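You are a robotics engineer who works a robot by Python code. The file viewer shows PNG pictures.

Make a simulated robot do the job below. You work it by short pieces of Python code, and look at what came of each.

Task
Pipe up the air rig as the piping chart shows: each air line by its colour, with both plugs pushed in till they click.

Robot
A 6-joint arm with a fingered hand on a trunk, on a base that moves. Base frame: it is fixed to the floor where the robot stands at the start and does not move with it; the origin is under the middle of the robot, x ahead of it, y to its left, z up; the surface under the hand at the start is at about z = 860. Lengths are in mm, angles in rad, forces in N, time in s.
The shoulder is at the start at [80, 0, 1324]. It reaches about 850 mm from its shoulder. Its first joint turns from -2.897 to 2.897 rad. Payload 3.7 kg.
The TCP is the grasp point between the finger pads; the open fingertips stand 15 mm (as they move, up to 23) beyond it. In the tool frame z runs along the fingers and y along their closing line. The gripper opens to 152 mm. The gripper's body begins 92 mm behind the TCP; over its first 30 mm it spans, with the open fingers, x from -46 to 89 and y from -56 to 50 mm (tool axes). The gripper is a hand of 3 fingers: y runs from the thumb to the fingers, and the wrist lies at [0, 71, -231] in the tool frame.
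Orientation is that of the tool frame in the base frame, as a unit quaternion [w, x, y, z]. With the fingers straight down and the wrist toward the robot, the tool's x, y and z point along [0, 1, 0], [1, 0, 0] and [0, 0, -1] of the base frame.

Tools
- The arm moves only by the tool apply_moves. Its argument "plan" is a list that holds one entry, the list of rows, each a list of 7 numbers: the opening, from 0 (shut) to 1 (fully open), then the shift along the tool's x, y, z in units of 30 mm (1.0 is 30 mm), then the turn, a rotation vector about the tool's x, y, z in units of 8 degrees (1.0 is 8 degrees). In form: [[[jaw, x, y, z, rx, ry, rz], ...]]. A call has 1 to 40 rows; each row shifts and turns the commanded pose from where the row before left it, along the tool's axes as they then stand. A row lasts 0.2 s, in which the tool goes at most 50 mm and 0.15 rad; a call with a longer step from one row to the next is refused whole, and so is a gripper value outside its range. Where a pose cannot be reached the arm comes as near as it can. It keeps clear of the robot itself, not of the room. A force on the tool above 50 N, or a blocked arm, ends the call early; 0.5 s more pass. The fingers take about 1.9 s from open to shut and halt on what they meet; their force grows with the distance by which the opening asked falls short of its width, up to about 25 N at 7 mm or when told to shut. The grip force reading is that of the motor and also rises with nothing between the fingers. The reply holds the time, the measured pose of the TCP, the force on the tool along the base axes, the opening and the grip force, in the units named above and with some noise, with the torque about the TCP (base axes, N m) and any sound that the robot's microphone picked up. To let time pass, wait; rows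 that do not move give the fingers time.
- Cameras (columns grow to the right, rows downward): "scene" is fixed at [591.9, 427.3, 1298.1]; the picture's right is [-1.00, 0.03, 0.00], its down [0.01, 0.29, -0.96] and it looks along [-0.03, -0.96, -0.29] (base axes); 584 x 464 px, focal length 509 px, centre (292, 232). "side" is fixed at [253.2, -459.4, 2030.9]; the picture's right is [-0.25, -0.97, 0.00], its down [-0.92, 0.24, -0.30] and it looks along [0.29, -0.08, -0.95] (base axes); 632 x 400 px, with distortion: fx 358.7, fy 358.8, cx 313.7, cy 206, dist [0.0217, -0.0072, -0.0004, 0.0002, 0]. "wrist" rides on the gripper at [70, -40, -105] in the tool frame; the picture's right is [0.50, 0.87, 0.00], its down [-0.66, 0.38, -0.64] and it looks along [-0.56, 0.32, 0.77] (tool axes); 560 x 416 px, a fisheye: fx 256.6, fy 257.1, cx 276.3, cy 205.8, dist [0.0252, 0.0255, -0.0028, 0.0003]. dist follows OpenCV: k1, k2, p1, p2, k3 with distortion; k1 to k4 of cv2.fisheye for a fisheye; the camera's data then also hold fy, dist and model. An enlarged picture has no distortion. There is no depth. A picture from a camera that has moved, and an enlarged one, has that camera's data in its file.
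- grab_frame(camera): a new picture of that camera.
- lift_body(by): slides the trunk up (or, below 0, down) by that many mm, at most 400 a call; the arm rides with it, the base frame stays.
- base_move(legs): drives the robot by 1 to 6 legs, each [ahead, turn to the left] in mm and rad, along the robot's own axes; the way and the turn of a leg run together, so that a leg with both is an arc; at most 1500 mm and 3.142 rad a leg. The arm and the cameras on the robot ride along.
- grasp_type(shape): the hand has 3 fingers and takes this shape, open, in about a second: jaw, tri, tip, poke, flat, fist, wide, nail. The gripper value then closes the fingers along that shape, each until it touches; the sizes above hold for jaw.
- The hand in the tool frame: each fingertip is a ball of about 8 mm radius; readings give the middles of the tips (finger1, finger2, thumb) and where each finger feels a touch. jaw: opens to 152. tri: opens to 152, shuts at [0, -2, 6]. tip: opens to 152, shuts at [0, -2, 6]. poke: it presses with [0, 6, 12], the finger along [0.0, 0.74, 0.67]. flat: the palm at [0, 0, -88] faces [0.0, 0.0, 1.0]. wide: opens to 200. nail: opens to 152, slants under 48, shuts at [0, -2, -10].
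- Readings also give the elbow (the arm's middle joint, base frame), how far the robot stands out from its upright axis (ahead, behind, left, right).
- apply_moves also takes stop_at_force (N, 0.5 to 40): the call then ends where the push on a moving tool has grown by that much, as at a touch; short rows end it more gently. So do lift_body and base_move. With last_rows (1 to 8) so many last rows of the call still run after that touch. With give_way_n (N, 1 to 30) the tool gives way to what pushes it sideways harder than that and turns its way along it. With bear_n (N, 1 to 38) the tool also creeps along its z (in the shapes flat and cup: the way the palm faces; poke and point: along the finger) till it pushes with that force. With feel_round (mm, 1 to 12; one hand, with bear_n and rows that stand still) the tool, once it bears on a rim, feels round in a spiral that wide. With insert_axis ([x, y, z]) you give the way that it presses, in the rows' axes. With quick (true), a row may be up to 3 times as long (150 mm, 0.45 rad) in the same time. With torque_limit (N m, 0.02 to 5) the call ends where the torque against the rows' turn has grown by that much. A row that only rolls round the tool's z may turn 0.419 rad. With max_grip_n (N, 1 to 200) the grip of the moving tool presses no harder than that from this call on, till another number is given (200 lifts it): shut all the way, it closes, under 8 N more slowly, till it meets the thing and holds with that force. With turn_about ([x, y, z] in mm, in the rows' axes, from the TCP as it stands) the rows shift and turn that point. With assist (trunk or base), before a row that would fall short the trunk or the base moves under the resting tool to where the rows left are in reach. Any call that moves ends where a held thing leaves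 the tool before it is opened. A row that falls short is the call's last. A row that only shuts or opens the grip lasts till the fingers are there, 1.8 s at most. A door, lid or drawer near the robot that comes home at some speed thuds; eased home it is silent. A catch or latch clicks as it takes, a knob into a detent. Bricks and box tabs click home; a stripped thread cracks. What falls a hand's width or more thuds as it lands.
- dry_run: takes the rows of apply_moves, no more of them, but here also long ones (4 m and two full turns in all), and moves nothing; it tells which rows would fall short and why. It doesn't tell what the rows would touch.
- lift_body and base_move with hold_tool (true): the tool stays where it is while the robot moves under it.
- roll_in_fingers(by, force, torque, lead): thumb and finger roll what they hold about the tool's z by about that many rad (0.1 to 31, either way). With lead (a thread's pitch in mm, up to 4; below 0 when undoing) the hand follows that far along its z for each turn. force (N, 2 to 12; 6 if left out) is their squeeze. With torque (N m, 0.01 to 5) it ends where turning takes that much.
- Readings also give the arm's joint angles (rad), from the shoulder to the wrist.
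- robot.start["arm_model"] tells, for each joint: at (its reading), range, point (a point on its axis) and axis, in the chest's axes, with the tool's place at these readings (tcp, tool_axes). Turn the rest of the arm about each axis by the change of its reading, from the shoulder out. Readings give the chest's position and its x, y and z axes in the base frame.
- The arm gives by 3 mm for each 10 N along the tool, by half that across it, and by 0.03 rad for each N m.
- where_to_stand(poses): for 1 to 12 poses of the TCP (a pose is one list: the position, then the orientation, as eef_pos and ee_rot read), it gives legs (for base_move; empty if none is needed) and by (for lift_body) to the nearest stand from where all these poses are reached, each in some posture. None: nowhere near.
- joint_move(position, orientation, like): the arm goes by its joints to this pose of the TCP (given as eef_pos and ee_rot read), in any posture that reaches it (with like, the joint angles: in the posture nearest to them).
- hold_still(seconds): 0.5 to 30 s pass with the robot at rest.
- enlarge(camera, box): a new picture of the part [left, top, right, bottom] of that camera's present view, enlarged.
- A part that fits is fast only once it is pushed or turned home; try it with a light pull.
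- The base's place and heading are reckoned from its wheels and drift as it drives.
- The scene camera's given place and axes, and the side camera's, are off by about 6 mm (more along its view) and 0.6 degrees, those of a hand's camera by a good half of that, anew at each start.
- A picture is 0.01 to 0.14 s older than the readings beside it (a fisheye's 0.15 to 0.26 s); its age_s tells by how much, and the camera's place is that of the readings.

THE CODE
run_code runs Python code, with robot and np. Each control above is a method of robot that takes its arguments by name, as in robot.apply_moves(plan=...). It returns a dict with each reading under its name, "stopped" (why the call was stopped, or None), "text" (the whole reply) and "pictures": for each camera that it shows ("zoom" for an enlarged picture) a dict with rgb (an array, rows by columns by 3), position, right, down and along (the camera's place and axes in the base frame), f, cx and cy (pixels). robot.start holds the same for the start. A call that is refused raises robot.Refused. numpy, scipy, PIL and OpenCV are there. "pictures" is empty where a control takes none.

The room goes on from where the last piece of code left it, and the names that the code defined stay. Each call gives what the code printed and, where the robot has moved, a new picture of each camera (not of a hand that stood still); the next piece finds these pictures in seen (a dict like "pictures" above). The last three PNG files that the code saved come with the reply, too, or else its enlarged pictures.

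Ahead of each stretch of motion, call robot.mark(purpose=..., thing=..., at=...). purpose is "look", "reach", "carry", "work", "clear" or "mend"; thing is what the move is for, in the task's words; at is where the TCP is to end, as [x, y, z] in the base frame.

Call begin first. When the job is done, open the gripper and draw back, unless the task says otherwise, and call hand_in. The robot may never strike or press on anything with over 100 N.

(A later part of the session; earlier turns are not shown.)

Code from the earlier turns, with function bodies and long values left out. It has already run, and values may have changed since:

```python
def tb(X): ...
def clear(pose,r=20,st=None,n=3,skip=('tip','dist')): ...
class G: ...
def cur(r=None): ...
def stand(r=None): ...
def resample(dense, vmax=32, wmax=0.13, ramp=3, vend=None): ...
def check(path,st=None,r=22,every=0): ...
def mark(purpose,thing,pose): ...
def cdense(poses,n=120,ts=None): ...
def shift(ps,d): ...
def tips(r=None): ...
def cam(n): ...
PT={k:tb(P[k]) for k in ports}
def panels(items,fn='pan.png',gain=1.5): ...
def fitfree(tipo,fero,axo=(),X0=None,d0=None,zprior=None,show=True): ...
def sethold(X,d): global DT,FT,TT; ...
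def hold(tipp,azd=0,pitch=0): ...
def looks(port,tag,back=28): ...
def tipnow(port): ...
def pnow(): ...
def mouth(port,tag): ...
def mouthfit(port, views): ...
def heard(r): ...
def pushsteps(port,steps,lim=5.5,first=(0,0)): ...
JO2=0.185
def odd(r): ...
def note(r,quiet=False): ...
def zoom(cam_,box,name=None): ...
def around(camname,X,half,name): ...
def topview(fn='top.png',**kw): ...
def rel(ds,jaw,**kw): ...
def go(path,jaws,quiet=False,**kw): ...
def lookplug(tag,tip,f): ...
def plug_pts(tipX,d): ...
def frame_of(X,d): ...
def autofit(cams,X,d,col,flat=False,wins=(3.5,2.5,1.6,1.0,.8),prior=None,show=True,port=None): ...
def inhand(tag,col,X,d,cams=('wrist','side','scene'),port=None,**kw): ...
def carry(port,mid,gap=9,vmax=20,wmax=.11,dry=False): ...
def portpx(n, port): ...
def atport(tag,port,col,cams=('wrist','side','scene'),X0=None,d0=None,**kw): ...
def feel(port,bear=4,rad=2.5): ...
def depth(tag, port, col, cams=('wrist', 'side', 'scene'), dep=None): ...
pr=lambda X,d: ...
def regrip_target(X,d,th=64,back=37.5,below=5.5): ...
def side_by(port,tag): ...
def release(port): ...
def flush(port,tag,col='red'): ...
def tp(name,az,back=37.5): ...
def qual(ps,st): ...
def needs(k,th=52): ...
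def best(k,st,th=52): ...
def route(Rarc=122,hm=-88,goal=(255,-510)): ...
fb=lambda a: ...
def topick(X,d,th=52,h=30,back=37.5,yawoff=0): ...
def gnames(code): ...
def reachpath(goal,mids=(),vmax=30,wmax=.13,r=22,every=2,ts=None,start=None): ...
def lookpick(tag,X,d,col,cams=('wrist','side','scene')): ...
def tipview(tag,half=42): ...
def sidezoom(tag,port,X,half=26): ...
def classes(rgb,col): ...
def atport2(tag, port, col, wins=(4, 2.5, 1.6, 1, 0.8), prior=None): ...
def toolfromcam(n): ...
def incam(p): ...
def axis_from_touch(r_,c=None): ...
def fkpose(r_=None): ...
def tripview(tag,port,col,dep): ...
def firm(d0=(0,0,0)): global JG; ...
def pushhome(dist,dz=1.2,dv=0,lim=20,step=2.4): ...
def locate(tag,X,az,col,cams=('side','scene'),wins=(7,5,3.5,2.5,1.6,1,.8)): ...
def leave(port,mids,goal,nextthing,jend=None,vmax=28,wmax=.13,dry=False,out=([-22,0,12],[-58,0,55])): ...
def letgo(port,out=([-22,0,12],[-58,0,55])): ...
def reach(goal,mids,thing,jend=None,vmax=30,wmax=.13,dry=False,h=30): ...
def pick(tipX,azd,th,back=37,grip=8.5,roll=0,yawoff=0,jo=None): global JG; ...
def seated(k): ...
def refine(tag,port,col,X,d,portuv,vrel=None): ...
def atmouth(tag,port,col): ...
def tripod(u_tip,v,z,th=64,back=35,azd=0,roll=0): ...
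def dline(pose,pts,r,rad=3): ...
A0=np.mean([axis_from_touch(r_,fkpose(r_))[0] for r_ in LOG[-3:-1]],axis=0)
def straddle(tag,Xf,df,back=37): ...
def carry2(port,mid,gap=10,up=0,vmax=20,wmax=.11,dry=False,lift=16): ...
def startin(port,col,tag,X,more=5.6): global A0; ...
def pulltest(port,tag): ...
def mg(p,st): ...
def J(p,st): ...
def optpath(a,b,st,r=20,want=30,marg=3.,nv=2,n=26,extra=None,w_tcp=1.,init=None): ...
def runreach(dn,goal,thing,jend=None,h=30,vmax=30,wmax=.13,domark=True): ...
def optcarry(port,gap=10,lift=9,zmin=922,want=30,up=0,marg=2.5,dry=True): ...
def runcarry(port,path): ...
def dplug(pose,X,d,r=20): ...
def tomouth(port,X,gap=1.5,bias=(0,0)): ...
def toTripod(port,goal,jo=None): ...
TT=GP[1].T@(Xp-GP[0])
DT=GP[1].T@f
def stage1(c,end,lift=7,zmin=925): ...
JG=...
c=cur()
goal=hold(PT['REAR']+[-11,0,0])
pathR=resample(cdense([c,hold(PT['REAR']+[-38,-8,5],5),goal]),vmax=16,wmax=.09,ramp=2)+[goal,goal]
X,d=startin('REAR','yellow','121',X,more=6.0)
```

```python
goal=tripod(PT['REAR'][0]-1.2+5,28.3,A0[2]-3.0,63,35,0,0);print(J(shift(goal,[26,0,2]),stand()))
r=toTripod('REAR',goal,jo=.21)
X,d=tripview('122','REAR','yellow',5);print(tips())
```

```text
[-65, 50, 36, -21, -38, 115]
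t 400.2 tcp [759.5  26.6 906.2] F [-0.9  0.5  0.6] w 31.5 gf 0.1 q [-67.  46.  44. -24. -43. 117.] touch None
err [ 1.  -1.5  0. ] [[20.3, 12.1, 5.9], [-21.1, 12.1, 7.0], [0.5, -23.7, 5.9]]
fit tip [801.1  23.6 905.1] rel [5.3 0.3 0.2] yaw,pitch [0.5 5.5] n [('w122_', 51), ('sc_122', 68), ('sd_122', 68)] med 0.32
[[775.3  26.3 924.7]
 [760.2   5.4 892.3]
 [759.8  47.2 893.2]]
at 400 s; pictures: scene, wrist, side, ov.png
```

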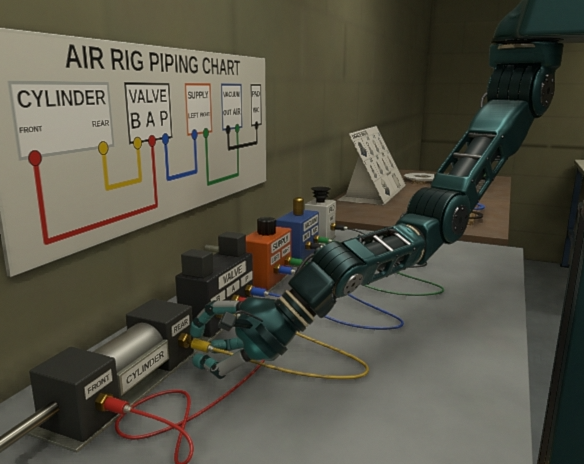

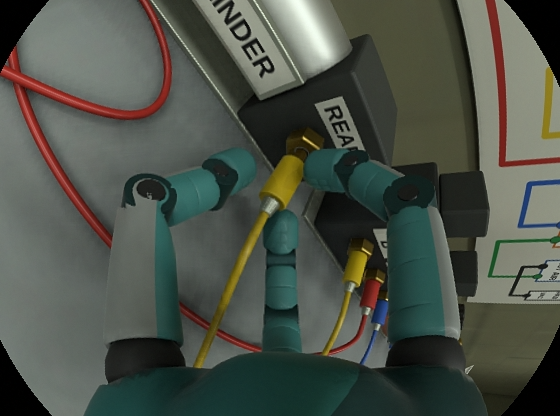

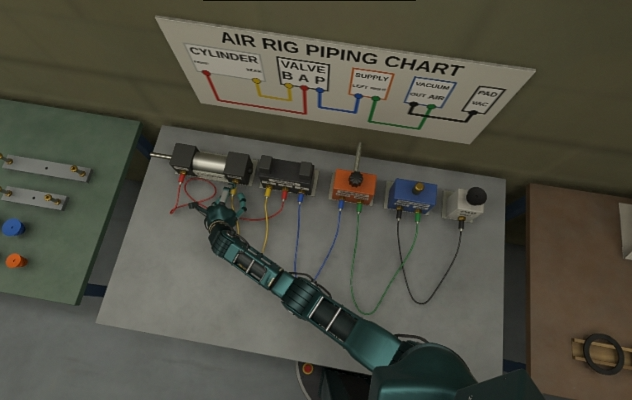

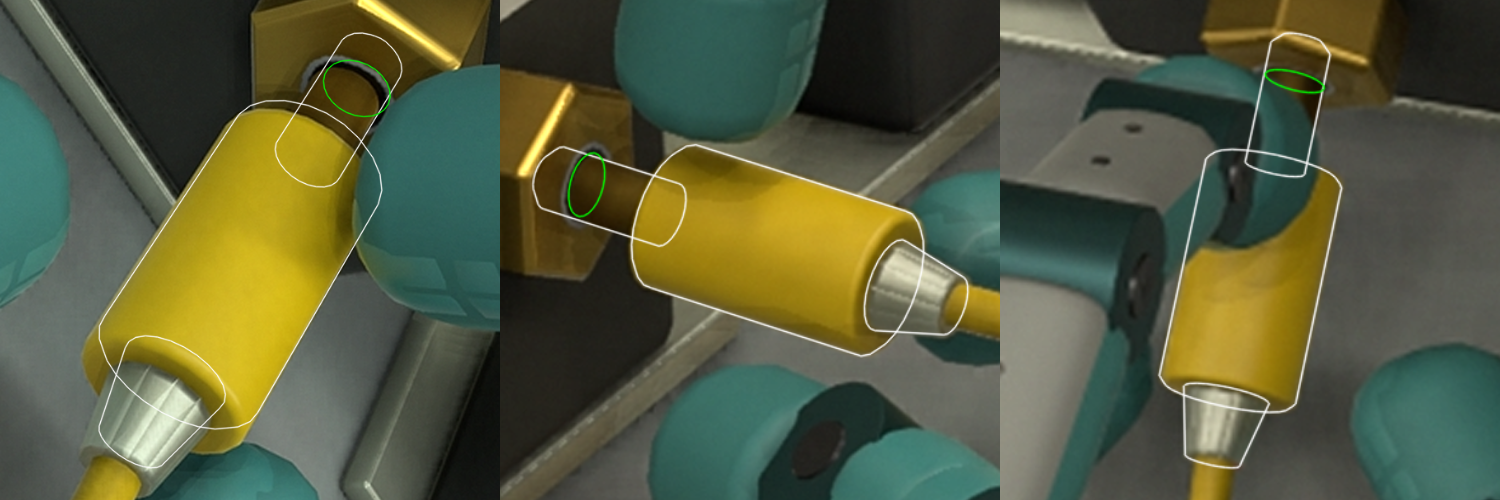

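```python
print(cur())
print(PT)
```

```text
(array([759.5,  26.6, 906.2]), array([[ 0.4,  0.2,  0.9],
       [ 0.5, -0.9, -0. ],
       [ 0.8,  0.5, -0.4]]))
{'FRONT': array([796.1, 202.9, 905.1]), 'REAR': array([795.8,  23.4, 904.9]), 'B': array([795.7, -91.7, 905. ]), 'A': array([ 795.5, -146.8,  905.1]), 'P': array([ 795.3, -202.3,  905. ]), 'LEFT': array([ 795.3, -337.3,  905. ]), 'RIGHT': array([ 795.1, -397.2,  905. ]), 'OUT': array([ 794.7, -526.9,  904.9]), 'AIR': array([ 794.6, -586.9,  905. ]), 'VAC': array([ 794.5, -726.7,  905. ])}
at 400 s; pictures: none, as the robot has not moved
```

```python
r=firm((0,0,0))
print(r['text'][:1200])
print(tripview('123','REAR','yellow',5))
```

```text
t 401.9 tcp [759.9  26.2 907.3] F [0.2 0.2 1.1] w 12.8 gf 19.0 q [-67.  45.  44. -24. -43. 116.] touch [[9.4, 6.0, 12.2], [-8.7, 3.7, 4.0], [-1.2, -7.8, 4.7]]
[[11.5, 6.9, 6.4], [-12.9, 8.7, 4.5], [0.2, -12.7, 5.3]]
t: 401.9
eef_pos: [700.4, -293.4, 907.3]
ee_rot: [0.246, 0.849, 0.036, 0.467]
force: [1.0, 0.5, 3.2]
mean force: [0.23, 0.09, 1.1]
wrist_torque: [-0.06, -0.12, 0.06]
grip_width: 12.8
grip_force: 19.0
shape: jaw
fingertips: [[11.5, 6.9, 6.4], [-12.9, 8.7, 4.5], [0.2, -12.7, 5.3]]
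touch: [[9.4, 6.0, 12.2], [-8.7, 3.7, 4.0], [-1.2, -7.8, 4.7]]
joint angles: [-1.176, 0.794, 0.0, 0.771, -0.412, -0.752, 2.032]
elbow: [305.9, -438.7, 1077.9]
joints allow a turn about the tool's z of: [0.524, -0.524]
trunk travel left (down, up): [-652.0, 188.0]
robot x, y, heading: [31.5, -575.1, -0.462]
stands out: [495.0, 268.0, 650.0, 304.0]
chest position: [29.7, -577.0, 1291.4]
chest axes: [[0.8946, -0.4469, 0.0003], [0.4469, 0.8946, 0.0001], [-0.0003, 0.0001, 1.0]]
fit tip [800.9  23.5 905. ] rel [5.1 0.2 0.1] yaw,pitch [2.  1.7] n [('w123_', 26), ('sc_123', 27), ('sd_123', 46)] med 0.28
(array([800.9,  23.5, 905. ]), array([1., 0., 0.]))
at 402 s; pictures: scene, wrist, side, ov.png
```

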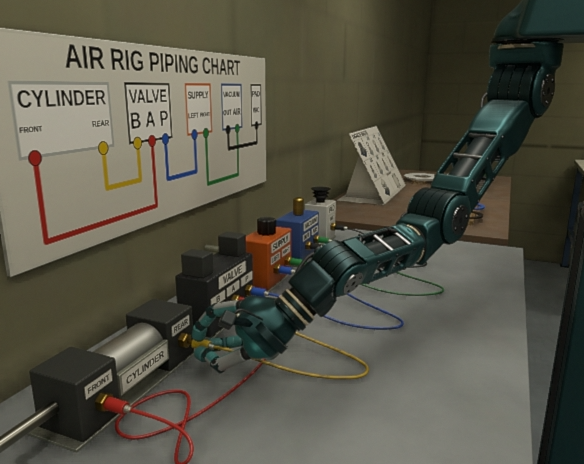

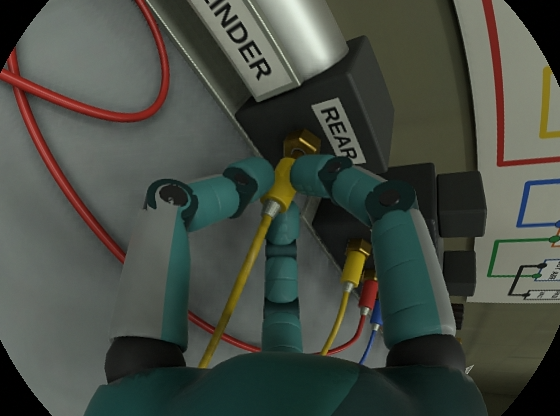

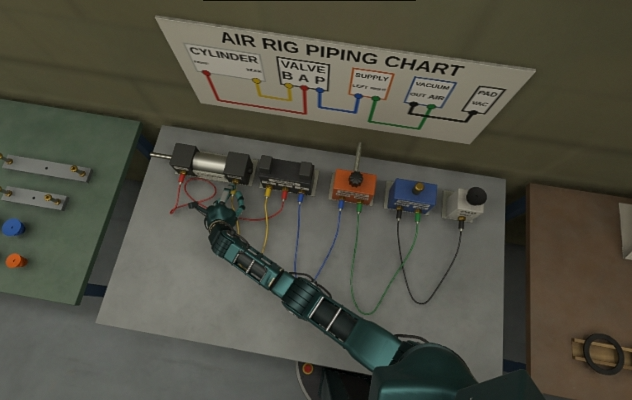

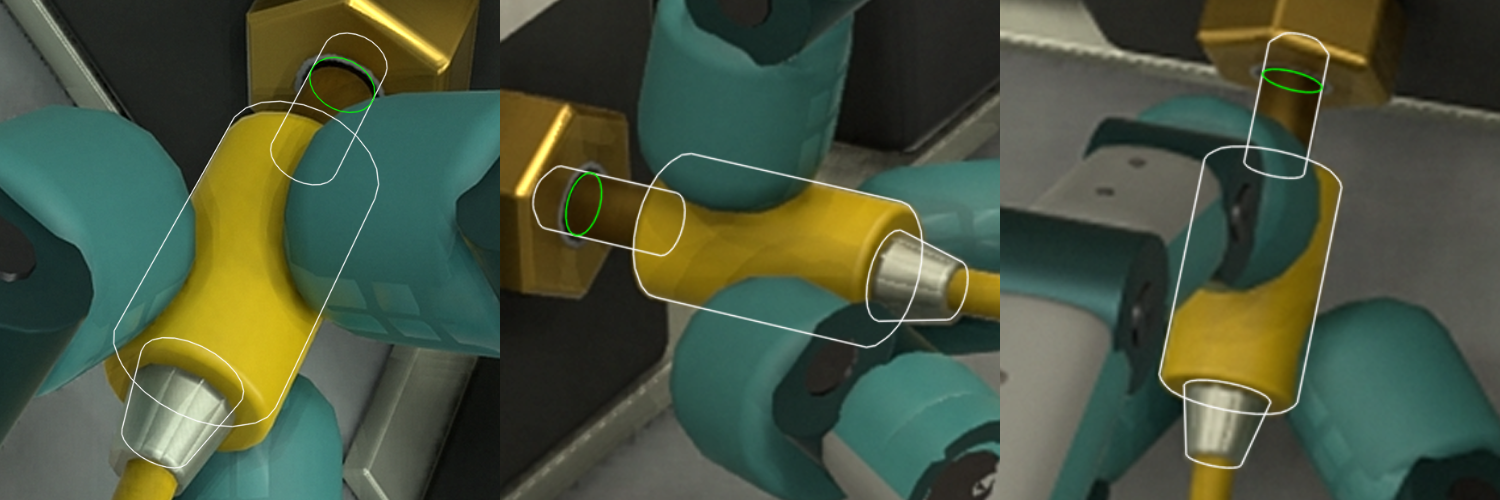

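```python
r=pushhome(24.5,dz=1.0,dv=0.3,lim=22)
print(r['text'][:900])
flush('REAR','124')
```

```text
t 404.7 tcp [773.2  28.5 909.6] F [-18.2  -2.5   4. ] w 13.4 gf 19.3 q [-66.  49.  37. -23. -40. 116.] touch [[8.6, 6.5, 10.6], [-9.6, 4.0, 4.5], [-1.0, -8.3, 4.9]]
  >> ['heard: snap']
heard snap [[10.6, 6.5, 4.9], [-13.2, 6.6, 5.0], [0.2, -12.7, 5.3]]
t: 404.7
eef_pos: [713.4, -296.9, 909.6]
ee_rot: [0.246, 0.85, 0.037, 0.465]
force: [-17.3, 5.9, 4.7]
mean force: [-17.57, 5.3, 3.98]
wrist_torque: [-0.06, -0.16, -0.03]
grip_width: 13.4
grip_force: 19.3
shape: jaw
fingertips: [[10.6, 6.5, 4.9], [-13.2, 6.6, 5.0], [0.2, -12.7, 5.3]]
touch: [[8.6, 6.5, 10.6], [-9.6, 4.0, 4.5], [-1.0, -8.3, 4.9]]
joint angles: [-1.148, 0.853, 0.0, 0.654, -0.403, -0.693, 2.026]
elbow: [318.3, -437.3, 1094.3]
joints allow a turn about the tool's z of: [0.349, -0.349]
trunk travel left (down, up): [-652.0, 188.0]
robot x, y, heading: [31.4, -575.1, -0.462]
stands out: [507.0, 268.0, 652.0, 304.0]
chest position: [25.6, -575.7, 1291.9]
chest axes: [[0.8948, -0.4465, 0.0037], [0.4465, 0.8948, 0.0009], [-0.0037, 0.0008, 1.0]]
heard: snap
at 405 s; pictures: scene, wrist, side, ov.png
```

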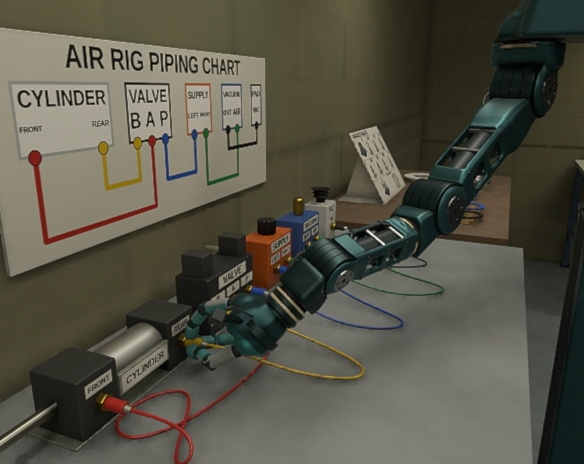

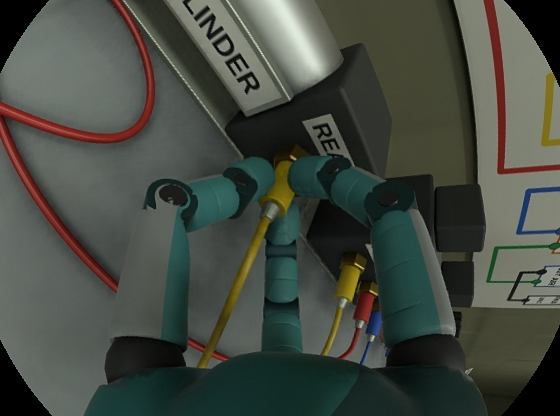

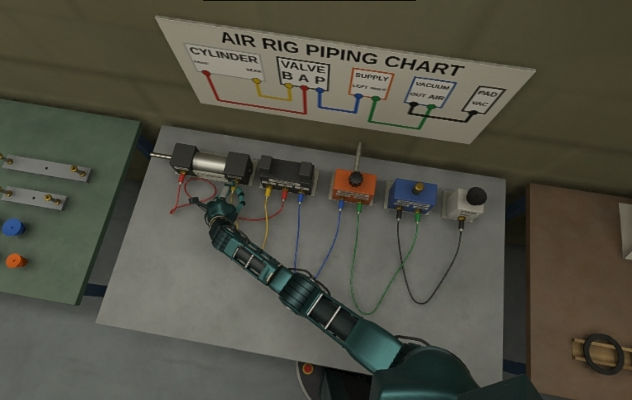

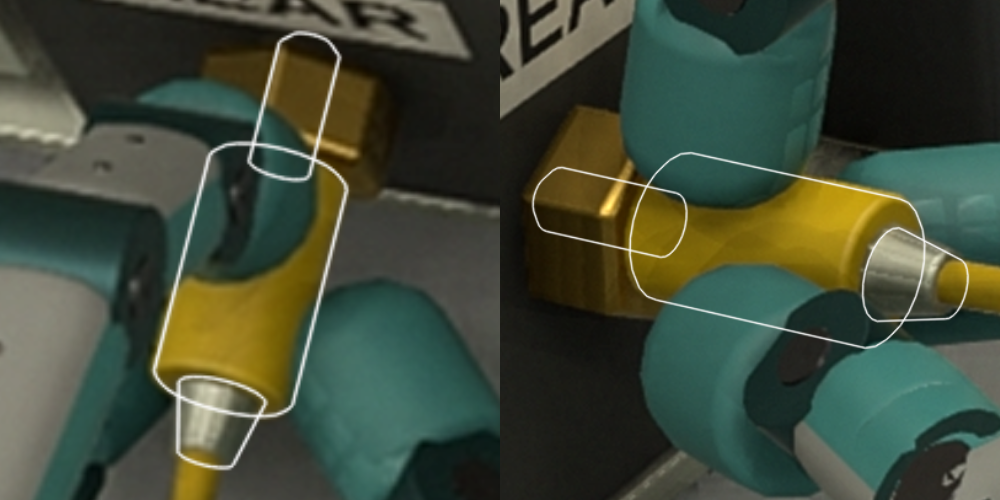

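```python
Fp=pulltest('REAR','125')
flush('REAR','125')
print(G.last['text'][:700])
```

```text
t 405.9 tcp [771.5  28.5 910.1] F [5.9 4.1 0.8] w 13.3 gf 18.9 q [-66.  47.  42. -23. -42. 116.] touch [[8.2, 5.3, 10.6], [-9.2, 3.8, 4.2], [-0.6, -7.7, 5.3]]
pull 5.9
t: 405.9
eef_pos: [711.9, -296.3, 910.1]
ee_rot: [0.247, 0.848, 0.037, 0.468]
force: [6.8, 0.6, 1.5]
mean force: [7.09, 1.28, 0.8]
wrist_torque: [-0.06, -0.11, 0.07]
grip_width: 13.3
grip_force: 18.9
shape: jaw
fingertips: [[12.2, 7.6, 6.1], [-13.2, 6.6, 5.0], [0.2, -12.7, 5.3]]
touch: [[8.2, 5.3, 10.6], [-9.2, 3.8, 4.2], [-0.6, -7.7, 5.3]]
joint angles: [-1.159, 0.819, 0.0, 0.731, -0.403, -0.731, 2.018]
elbow: [311.8, -438.8, 1084.2]
joints allow a turn about the tool's z of: [0.524, -0.524]
trunk travel left (down, up): [-652.0, 188.0]
robot x, y, heading: [31.6, -575.2, -0.463]
stands out: [506.0, 268.0, 651.0, 304.0]
chest position: [31.7, -577.1, 1291.0]
chest axes: [[0.8942, -0.4476, -
at 406 s; pictures: scene, wrist, side, ov.png
```

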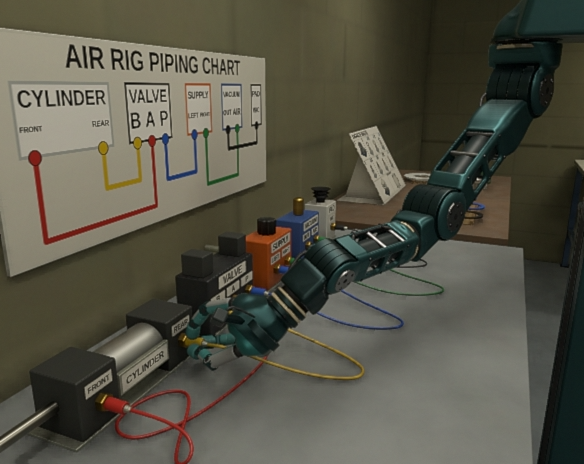

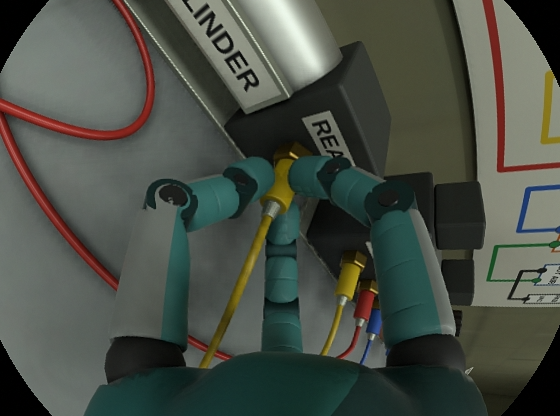

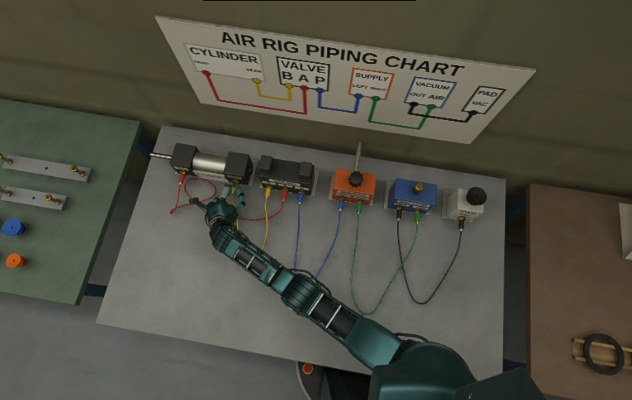

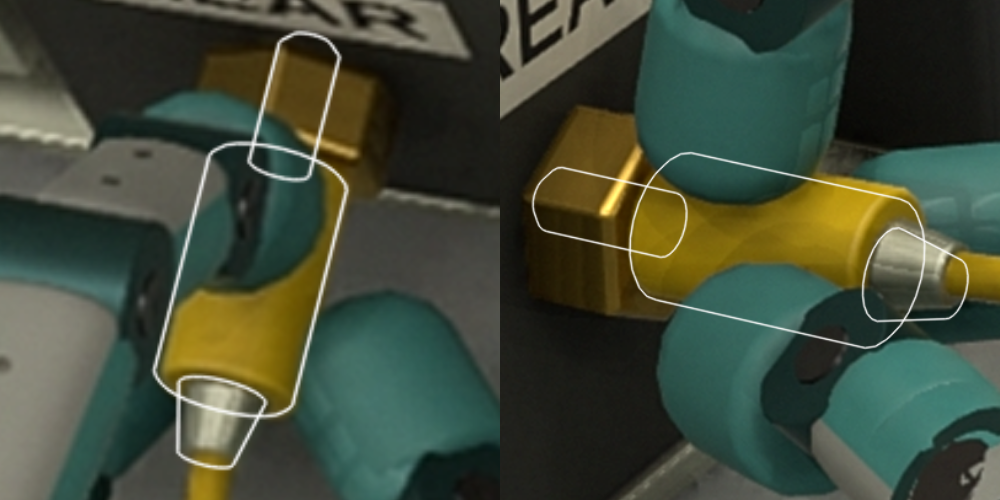

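```python
c=fkpose()
out=([-22,0,12],[-58,0,55],[-130,-25,150],[-190,-60,215])
path=[c,c]+resample(cdense([c]+[shift(c,o_) for o_ in out]),vmax=30,ramp=2)
print(len(path))
for p in path: print(np.round(p[0]-c[0],1))
print(check(path))
```

```text
14
[0. 0. 0.]
[0. 0. 0.]
[-10.5   0.    4.6]
[-29.    0.   18.1]
[-47.    0.   40.5]
[-64.5  -0.4  63.3]
[-81.6  -4.3  86.1]
[-98.1 -10.6 108.7]
[-114.7  -18.   130.9]
[-132.1  -25.9  152.4]
[-150.   -34.9  173. ]
[-168.1  -45.5  192.7]
[-182.6  -55.   207.7]
[-190.  -60.  215.]
rows 14 qmin [ -87.   40.   42.  -31. -101.  106.] qmax [-66.  47. 105. -23. -42. 116.] max dq 7.6 margin 13.6 clear (3.8, 'hexREAR', 'f1tip') 0
True
at 406 s; pictures: none, as the robot has not moved
```

```python
jaws=[JO2]*6+[.3,.45,.6,.75,.9,1,1,1]
st=stand()
for p,j in zip(path,jaws):
    rr=8+ (84-8)*j
    print(np.round(p[0]),j,clear(p,r=rr,st=st,n=2,skip=()))
```

```text
[772.  28. 910.] 0.185 [(3.8, 'hexREAR', 'f1tip'), (13.9, 'capR', 'f1tip')]
[772.  28. 910.] 0.185 [(3.8, 'hexREAR', 'f1tip'), (13.9, 'capR', 'f1tip')]
[762.  28. 914.] 0.185 [(14.8, 'hexREAR', 'f1tip'), (24.4, 'capR', 'f1tip')]
[743.  28. 928.] 0.185 [(37.7, 'hexREAR', 'f1tip'), (42.9, 'capR', 'f1tip')]
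[725.  28. 950.] 0.185 [(63.3, 'capR', 'f1tip'), (64.3, 'hexREAR', 'f2tip')]
[708.  28. 973.] 0.185 [(87.7, 'capR', 'f1tip'), (88.9, 'hexREAR', 'f2tip')]
[690.  24. 996.] 0.3 [(106.4, 'hoseB', 'f2dist'), (111.1, 'table', 'thtip')]
[ 674.   17. 1018.] 0.45 [(115.2, 'hoseB', 'f2tip'), (116.8, 'table', 'elbow')]
[ 657.   10. 1041.] 0.6 [(116.1, 'table', 'elbow'), (128.5, 'hoseB', 'f2tip')]
[ 640.    2. 1062.] 0.75 [(116.8, 'table', 'elbow'), (146.8, 'hoseB', 'f2tip')]
[ 622.   -7. 1083.] 0.9 [(118.3, 'table', 'elbow'), (168.2, 'hoseB', 'f2tip')]
[ 604.  -18. 1102.] 1 [(120.4, 'table', 'elbow'), (192.6, 'hoseB', 'f2tip')]
[ 589.  -27. 1117.] 1 [(122.4, 'table', 'elbow'), (213.5, 'hoseB', 'f2tip')]
[ 582.  -32. 1125.] 1 [(123.6, 'table', 'elbow'), (223.9, 'hoseB', 'f2tip')]
at 406 s; pictures: none, as the robot has not moved
```

```python
c=fkpose();Fp=max(tb(G.last.get('mean force',G.last['force']))[0],0)
mark('clear','yellow air line plug in REAR',path[-1]);G.cmd=shift(c,[-Fp*.55,0,0])
r=go(path,jaws)
print(r['text'][:600])
flush('REAR','126')
```

```text
t 409.2 tcp [ 582.9  -34.3 1124.1] F [ 0.6  0.1 -1. ] w 128.5 gf 0.0 q [ -86.   41.  105.  -30. -102.  106.] touch None
t: 409.2
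eef_pos: [514.4, -273.4, 1124.1]
ee_rot: [0.246, 0.85, 0.036, 0.464]
force: [0.6, -0.2, -1.0]
wrist_torque: [-0.01, 0.0, 0.01]
grip_width: 128.5
grip_force: 0.0
shape: jaw
fingertips: [[68.0, 38.5, 6.1], [-67.5, 38.7, 5.4], [-0.2, -76.7, 5.8]]
joint angles: [-1.499, 0.724, 0.0, 1.838, -0.52, -1.773, 1.855]
elbow: [230.9, -395.1, 1061.6]
joints allow a turn about the tool's z of: [1.047, -0.349]
trunk travel left (down, up): [-652.0, 188.0]
robot x, y, heading: [31.5, -575.1, -0.462]
stands out: [351.0, 268.0, 585.0, 304.0]
chest position: [30.1, -576.3, 1292.6]
chest axes: [[0.8946, -
at 409 s; pictures: scene, wrist, side, ov.png
```

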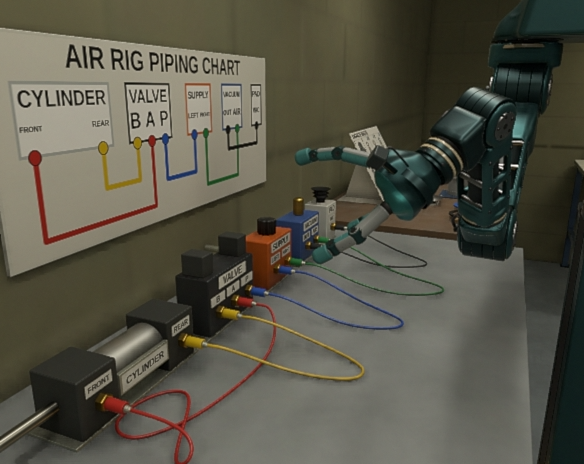

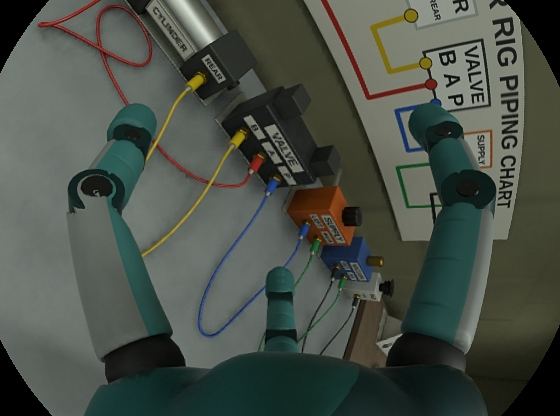

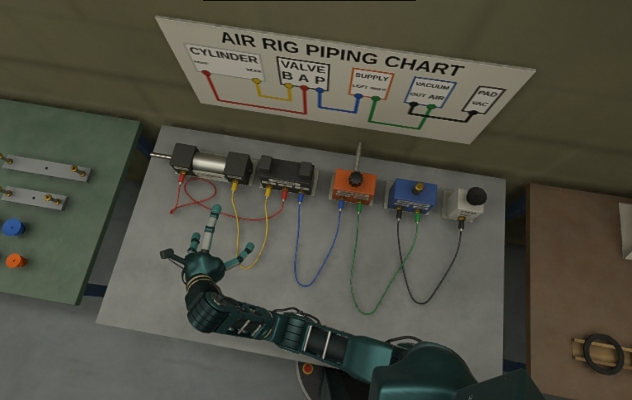

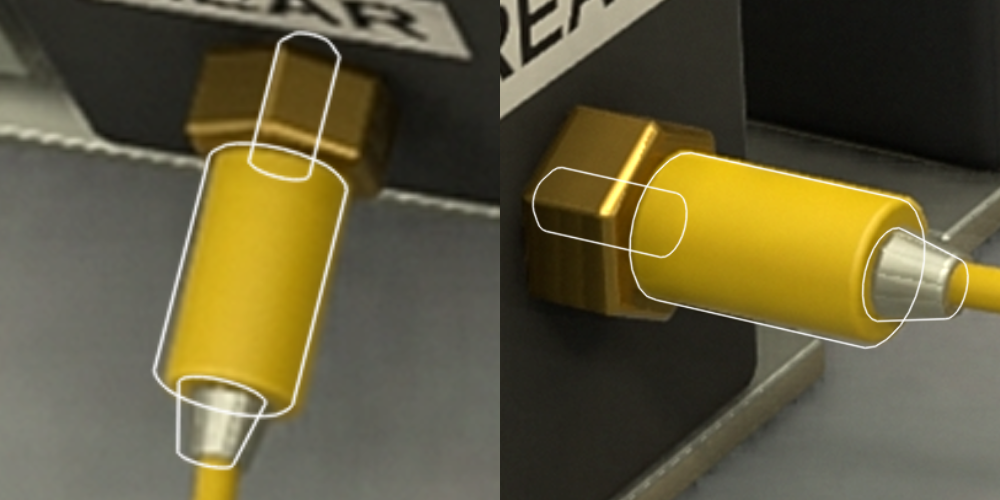

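```python
from PIL import Image as _I, ImageDraw as _D
tiles=[]
for k in PT:
    around('side',PT[k]+[-16,0,0],50,'fin_'+k)
    im=_I.fromarray(np.asarray(cam('fin_'+k)['rgb']).astype('uint8'))
    w_,h_=im.size;s_=min(w_,h_)
    im=im.crop(((w_-s_)//2,(h_-s_)//2,(w_+s_)//2,(h_+s_)//2)).resize((320,320))
    _D.Draw(im).text((5,5),k,fill=(255,255,255));tiles.append(im)
M_=_I.new('RGB',(1600,640))
for i,t_ in enumerate(tiles): M_.paste(t_,(320*(i%5),320*(i//5)))
M_.save('all10.png')
z1=robot.enlarge(camera='side',box=[150,10,540,160]);_I.fromarray(z1['pictures']['zoom']['rgb']).save('chart.png')
z2=robot.enlarge(camera='side',box=[150,130,510,330]);_I.fromarray(z2['pictures']['zoom']['rgb']).save('rig.png')
```

```text
at 409 s; pictures: all10.png, chart.png, rig.png
```

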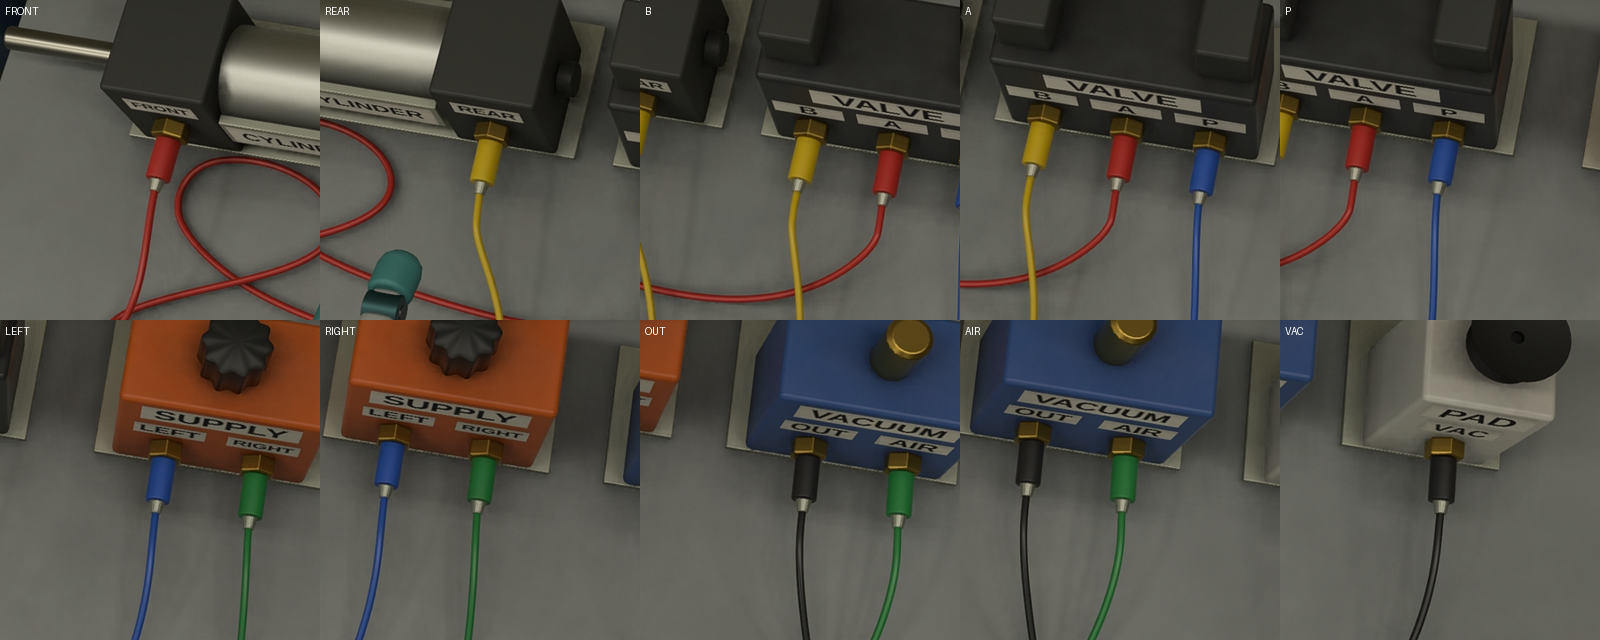

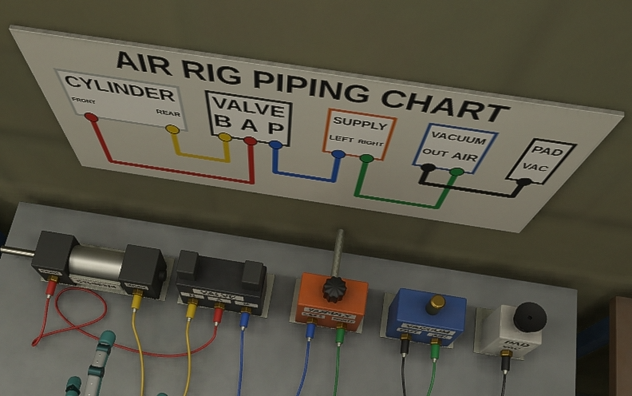

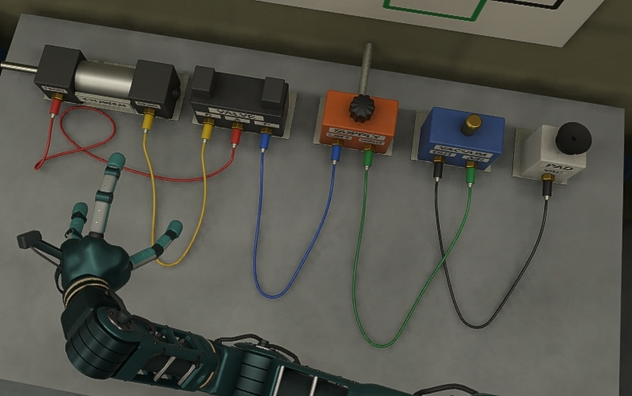

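```python
z3=robot.enlarge(camera='scene',box=[70,285,300,464])
```

```text
at 409 s; pictures: 1164_zoom.png
```

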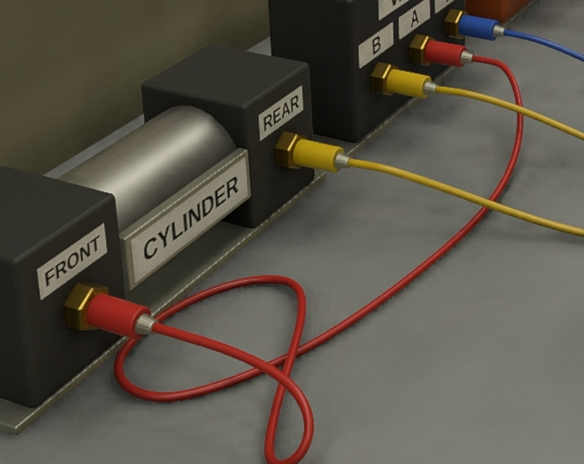

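Request:
hand_in()

```text
Handed in.
```

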